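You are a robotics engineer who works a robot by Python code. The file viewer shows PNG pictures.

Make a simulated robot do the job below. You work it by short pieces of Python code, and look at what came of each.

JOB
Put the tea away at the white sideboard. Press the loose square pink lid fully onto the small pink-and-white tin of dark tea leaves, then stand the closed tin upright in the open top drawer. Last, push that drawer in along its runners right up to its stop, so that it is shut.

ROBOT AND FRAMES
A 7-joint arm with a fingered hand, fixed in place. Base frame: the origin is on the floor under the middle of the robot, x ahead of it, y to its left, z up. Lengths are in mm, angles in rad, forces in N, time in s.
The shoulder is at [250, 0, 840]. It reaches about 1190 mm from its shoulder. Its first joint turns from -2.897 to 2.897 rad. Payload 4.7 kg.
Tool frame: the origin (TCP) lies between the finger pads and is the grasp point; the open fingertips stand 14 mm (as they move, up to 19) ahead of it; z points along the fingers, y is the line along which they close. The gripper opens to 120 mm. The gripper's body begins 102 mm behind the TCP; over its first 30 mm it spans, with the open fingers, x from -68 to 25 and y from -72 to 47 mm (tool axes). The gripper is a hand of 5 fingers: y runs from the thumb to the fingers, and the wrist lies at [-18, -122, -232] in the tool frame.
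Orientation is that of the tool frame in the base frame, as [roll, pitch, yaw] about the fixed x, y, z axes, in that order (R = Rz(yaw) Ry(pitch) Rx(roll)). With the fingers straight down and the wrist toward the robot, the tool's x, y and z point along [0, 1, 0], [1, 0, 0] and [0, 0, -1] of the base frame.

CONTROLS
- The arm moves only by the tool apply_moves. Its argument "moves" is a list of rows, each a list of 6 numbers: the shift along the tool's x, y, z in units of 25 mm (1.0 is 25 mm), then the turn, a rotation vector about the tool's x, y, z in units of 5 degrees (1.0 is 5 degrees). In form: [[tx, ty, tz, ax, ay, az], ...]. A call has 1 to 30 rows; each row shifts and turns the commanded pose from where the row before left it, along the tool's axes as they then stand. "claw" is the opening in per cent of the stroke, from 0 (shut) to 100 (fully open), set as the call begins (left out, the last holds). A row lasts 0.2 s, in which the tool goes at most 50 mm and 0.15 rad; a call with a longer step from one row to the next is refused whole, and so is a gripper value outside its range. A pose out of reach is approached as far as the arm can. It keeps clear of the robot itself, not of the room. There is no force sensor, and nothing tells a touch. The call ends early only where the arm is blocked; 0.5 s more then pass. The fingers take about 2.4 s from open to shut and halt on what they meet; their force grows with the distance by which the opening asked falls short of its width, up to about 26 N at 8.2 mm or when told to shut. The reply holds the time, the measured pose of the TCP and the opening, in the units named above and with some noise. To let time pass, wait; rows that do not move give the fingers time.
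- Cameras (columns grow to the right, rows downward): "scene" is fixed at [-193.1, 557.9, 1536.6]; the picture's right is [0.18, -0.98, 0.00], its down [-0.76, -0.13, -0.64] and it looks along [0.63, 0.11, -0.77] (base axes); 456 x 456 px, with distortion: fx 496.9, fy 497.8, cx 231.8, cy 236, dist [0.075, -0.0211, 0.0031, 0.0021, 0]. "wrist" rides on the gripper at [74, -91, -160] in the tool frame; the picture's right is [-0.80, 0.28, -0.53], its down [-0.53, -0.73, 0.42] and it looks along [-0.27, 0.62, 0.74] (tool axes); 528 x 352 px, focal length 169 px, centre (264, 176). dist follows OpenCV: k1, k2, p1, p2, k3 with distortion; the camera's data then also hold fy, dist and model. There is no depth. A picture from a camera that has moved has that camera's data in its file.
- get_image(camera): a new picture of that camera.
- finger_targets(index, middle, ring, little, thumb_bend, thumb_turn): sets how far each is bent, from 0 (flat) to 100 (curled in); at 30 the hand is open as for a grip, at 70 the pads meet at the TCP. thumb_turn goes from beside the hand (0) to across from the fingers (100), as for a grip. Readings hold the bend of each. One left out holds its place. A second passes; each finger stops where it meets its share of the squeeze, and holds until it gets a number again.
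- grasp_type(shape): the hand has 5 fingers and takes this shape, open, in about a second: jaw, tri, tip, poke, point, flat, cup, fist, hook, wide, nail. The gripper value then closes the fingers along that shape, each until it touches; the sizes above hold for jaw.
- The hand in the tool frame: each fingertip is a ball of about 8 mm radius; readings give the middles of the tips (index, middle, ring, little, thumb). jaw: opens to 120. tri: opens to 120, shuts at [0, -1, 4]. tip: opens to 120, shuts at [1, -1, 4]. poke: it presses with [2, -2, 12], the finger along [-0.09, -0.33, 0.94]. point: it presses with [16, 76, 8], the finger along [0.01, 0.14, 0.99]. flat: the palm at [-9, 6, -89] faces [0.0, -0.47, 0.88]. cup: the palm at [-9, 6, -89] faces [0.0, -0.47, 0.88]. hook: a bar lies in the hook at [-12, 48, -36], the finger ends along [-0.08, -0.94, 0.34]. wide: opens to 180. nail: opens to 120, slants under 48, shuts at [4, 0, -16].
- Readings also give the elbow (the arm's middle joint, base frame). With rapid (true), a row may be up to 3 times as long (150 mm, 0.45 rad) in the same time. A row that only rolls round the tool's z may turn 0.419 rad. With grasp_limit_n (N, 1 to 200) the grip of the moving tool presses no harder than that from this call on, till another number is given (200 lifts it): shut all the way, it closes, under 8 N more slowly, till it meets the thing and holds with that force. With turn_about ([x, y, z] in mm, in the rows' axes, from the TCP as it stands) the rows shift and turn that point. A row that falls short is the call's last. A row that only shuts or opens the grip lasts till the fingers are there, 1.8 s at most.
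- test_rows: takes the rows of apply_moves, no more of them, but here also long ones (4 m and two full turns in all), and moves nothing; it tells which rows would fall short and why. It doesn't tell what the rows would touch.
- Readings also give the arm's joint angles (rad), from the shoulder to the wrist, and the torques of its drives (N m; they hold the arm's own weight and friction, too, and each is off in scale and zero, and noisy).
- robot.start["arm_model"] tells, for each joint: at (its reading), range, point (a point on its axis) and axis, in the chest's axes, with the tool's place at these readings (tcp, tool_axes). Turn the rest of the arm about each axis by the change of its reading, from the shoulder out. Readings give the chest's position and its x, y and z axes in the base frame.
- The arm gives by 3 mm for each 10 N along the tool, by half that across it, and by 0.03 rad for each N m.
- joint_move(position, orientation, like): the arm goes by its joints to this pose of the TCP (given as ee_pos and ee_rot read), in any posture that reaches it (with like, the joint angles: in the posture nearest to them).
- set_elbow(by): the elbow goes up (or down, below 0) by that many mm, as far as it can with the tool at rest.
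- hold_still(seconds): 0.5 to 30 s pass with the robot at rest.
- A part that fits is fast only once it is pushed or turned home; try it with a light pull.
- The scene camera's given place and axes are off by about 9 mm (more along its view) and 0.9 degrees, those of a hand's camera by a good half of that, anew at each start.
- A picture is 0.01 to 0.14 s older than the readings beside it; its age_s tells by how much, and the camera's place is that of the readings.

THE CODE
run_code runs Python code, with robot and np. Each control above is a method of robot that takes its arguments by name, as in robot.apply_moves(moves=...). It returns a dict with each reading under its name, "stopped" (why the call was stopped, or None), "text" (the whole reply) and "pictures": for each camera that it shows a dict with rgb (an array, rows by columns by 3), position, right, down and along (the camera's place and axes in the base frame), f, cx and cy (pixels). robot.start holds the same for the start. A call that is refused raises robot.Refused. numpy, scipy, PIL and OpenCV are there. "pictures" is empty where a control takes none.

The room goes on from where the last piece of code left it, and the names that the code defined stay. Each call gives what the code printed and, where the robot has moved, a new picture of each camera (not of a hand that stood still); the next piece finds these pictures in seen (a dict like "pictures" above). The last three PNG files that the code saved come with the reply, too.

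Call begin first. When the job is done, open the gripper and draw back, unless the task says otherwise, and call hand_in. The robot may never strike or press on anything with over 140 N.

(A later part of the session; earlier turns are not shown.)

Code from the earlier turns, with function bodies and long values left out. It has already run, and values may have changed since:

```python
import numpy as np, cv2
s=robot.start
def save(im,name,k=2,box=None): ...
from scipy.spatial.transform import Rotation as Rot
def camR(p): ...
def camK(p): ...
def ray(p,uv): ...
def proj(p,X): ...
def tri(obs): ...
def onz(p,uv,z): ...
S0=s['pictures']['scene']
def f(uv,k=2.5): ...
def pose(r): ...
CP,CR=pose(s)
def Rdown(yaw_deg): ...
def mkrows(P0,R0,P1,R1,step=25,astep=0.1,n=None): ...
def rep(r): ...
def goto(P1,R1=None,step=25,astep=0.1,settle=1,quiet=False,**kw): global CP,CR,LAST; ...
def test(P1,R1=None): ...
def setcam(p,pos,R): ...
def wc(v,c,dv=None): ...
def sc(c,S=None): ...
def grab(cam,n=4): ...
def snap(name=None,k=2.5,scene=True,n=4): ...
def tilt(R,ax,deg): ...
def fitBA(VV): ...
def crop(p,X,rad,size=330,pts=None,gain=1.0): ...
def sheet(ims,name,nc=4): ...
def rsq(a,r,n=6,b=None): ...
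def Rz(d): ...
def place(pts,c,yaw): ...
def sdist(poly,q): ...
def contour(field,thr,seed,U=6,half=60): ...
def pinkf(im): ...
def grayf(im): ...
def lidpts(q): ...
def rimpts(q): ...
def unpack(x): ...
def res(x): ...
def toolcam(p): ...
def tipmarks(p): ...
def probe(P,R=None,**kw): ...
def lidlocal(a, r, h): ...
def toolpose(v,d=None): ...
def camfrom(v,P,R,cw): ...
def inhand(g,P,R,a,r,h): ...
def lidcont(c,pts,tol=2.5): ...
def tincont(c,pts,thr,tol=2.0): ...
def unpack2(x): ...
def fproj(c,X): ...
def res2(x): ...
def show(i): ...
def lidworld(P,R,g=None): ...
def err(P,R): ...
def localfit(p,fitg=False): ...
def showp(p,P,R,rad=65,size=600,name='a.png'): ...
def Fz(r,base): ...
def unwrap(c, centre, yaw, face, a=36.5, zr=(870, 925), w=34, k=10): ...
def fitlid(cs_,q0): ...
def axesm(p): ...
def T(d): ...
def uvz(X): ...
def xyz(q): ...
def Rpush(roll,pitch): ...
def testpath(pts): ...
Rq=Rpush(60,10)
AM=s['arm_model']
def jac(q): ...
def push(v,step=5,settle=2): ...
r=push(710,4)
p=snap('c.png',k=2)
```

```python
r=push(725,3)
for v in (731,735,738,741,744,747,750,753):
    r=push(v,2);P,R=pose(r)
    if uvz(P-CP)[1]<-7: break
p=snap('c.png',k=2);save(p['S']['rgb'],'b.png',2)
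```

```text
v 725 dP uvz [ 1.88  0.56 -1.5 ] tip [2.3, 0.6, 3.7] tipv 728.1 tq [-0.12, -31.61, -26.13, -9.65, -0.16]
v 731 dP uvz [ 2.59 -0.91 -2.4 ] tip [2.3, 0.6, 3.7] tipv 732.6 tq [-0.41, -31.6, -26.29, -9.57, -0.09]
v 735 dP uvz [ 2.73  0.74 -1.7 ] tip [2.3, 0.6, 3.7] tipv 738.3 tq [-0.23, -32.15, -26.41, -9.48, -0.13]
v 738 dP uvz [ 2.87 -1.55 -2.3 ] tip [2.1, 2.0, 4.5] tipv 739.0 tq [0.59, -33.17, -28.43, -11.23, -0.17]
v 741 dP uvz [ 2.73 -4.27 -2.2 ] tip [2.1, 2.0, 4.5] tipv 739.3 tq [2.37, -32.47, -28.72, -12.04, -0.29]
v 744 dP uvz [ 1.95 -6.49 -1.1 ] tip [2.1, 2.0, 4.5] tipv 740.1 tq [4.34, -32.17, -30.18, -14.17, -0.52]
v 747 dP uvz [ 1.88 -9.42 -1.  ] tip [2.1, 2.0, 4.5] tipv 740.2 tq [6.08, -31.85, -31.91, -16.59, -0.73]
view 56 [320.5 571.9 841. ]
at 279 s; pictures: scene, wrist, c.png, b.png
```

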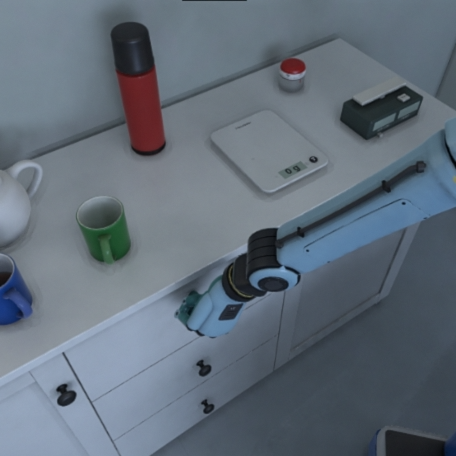

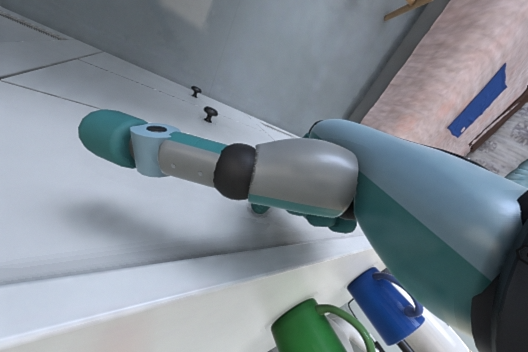

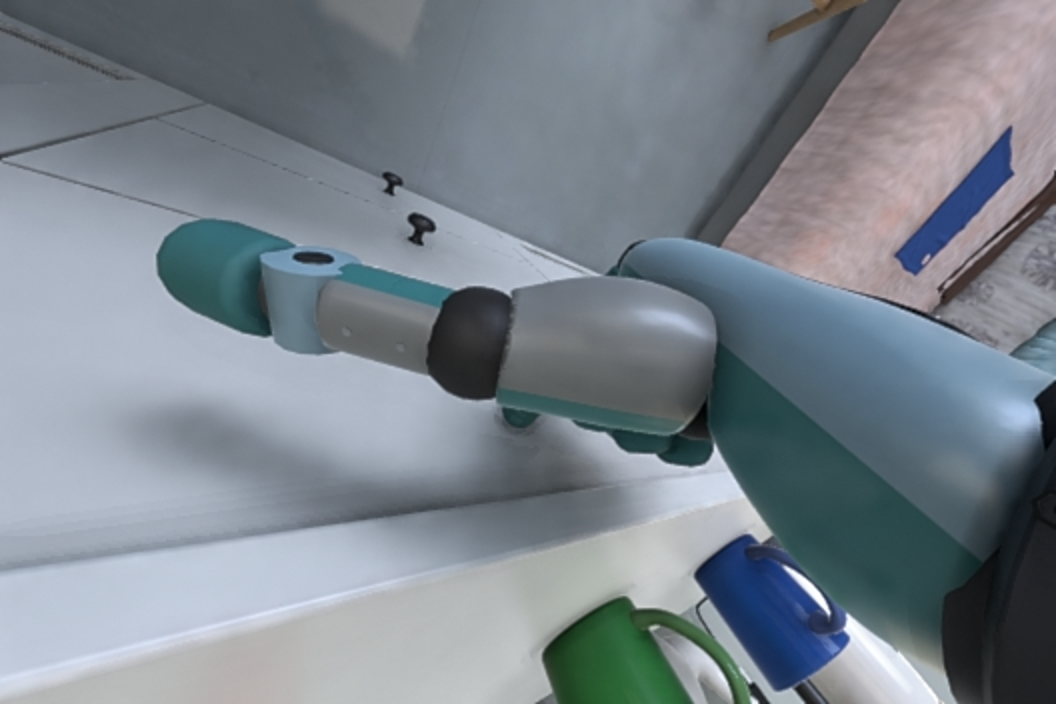

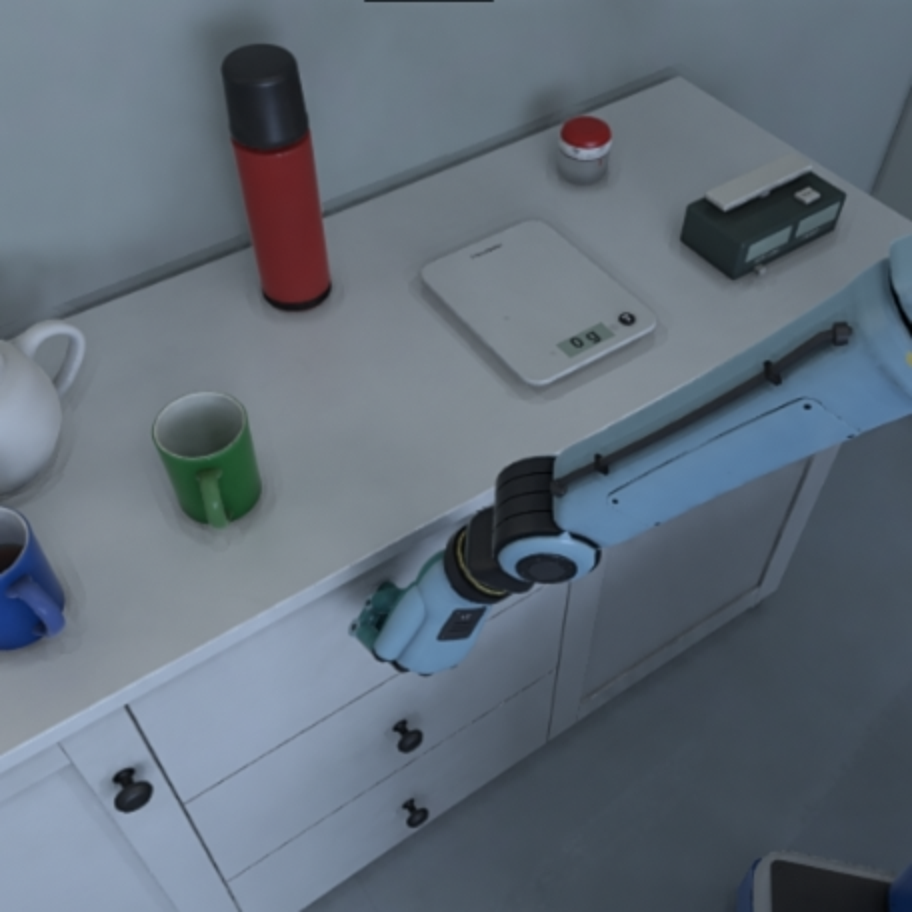

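```python
r=push(730,3);r=push(640,10)
r=robot.hold_still(seconds=2);LAST=r;p1=snap()
r=goto(xyz([250,520,900]),step=15)
r=robot.grasp_type(shape='jaw');r=robot.apply_moves(moves=[[0]*6]*5,claw=100);print(r['finger_gap'])
r=goto(xyz([130,520,1000]),Rdown(110),step=15,astep=0.08,settle=3);print(r['joint angles'])
r=robot.hold_still(seconds=2);LAST=r
p=snap('a.png',k=2.5);save(np.clip(p['S']['rgb']*1.25,0,255),'b.png',2.5)
d=np.abs(p['S']['rgb']/p['S']['rgb'][:150,:100].mean()-S0['rgb']/S0['rgb'][:150,:100].mean()).mean(-1);save(np.clip(np.dstack([d]*3)*600,0,255),'c.png',1.5)
```

```text
v 730 dP uvz [ 1.88 -0.76 -2.4 ] tip [2.0, 0.8, 4.1] tipv 732.1 tq [-0.58, -32.3, -26.18, -9.24, -0.03]
v 640 dP uvz [ 2.94  1.91 -3.1 ] tip [2.0, 0.8, 4.1] tipv 644.7 tq [-0.65, -28.17, -25.91, -8.93, -0.09]
view 57 [250.5 502.2 838.9]
t 288.5 P [186.1 546.1 898. ] dP [-4.82  1.63 -2.  ] dR deg [0.17, 0.27, 0.03] gap 123.3 stop None
114.4
t 295.8 P [271.9 459.5 998.7] dP [-3.87 -0.12 -1.3 ] dR deg [-0.01, 0.12, -0.26] gap 114.4 stop None
[-1.346, -0.11, -0.215, 2.213, 0.499, 0.75, -0.852]
view 58 [ 234.5  350.5 1159.1]
at 298 s; pictures: scene, wrist, a.png, b.png, c.png
```

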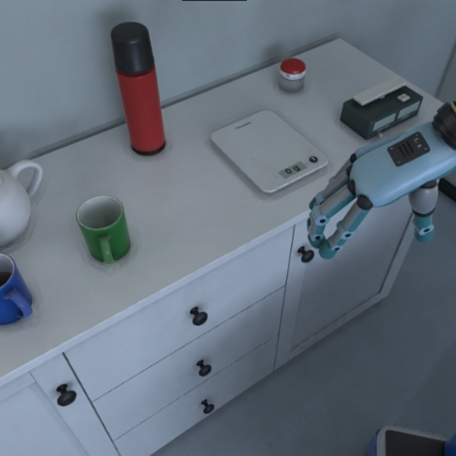

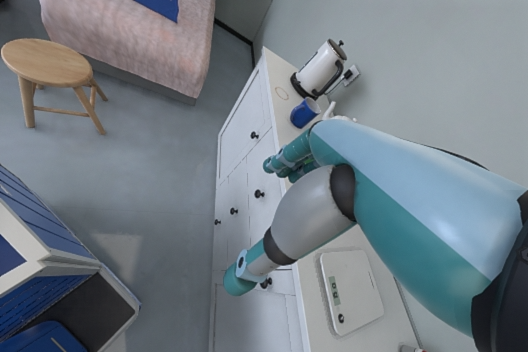

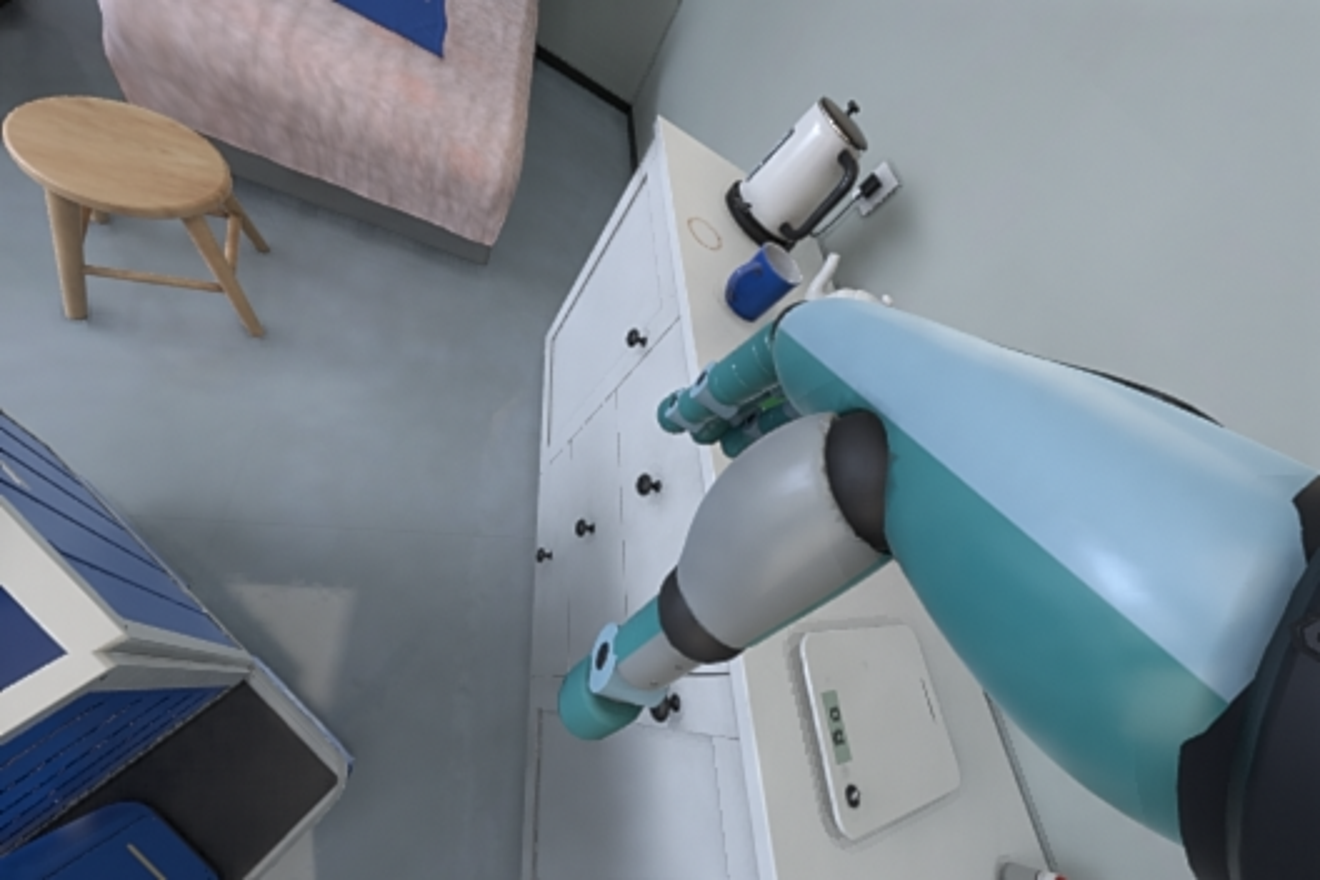

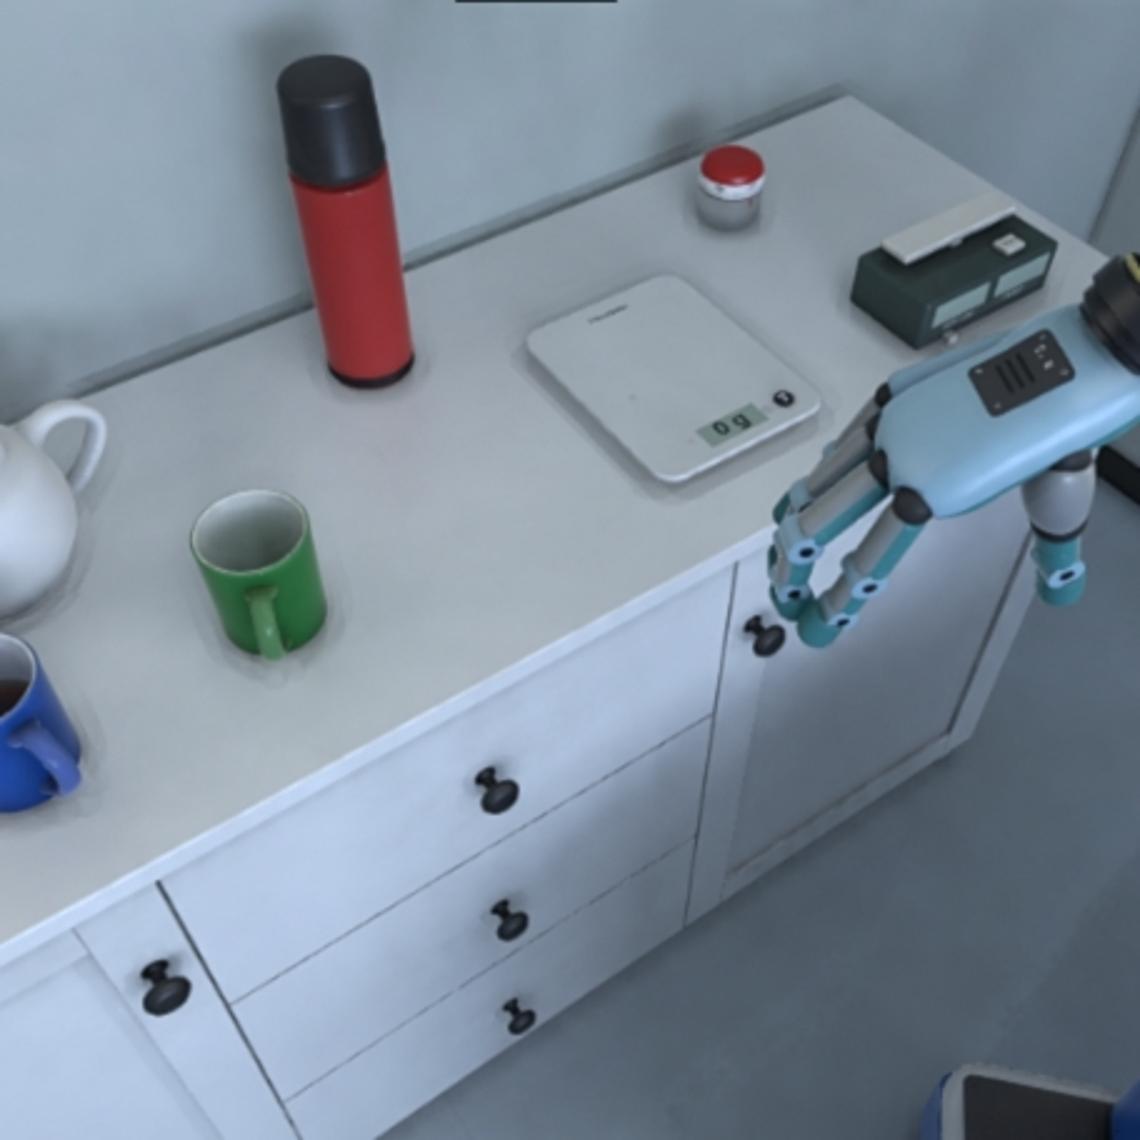

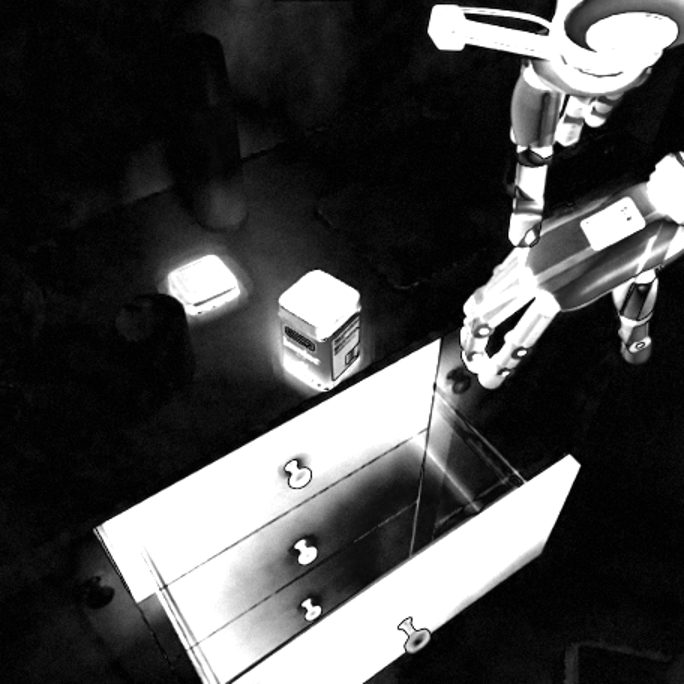

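Request:
hand_in()

```text
Handed in.
```

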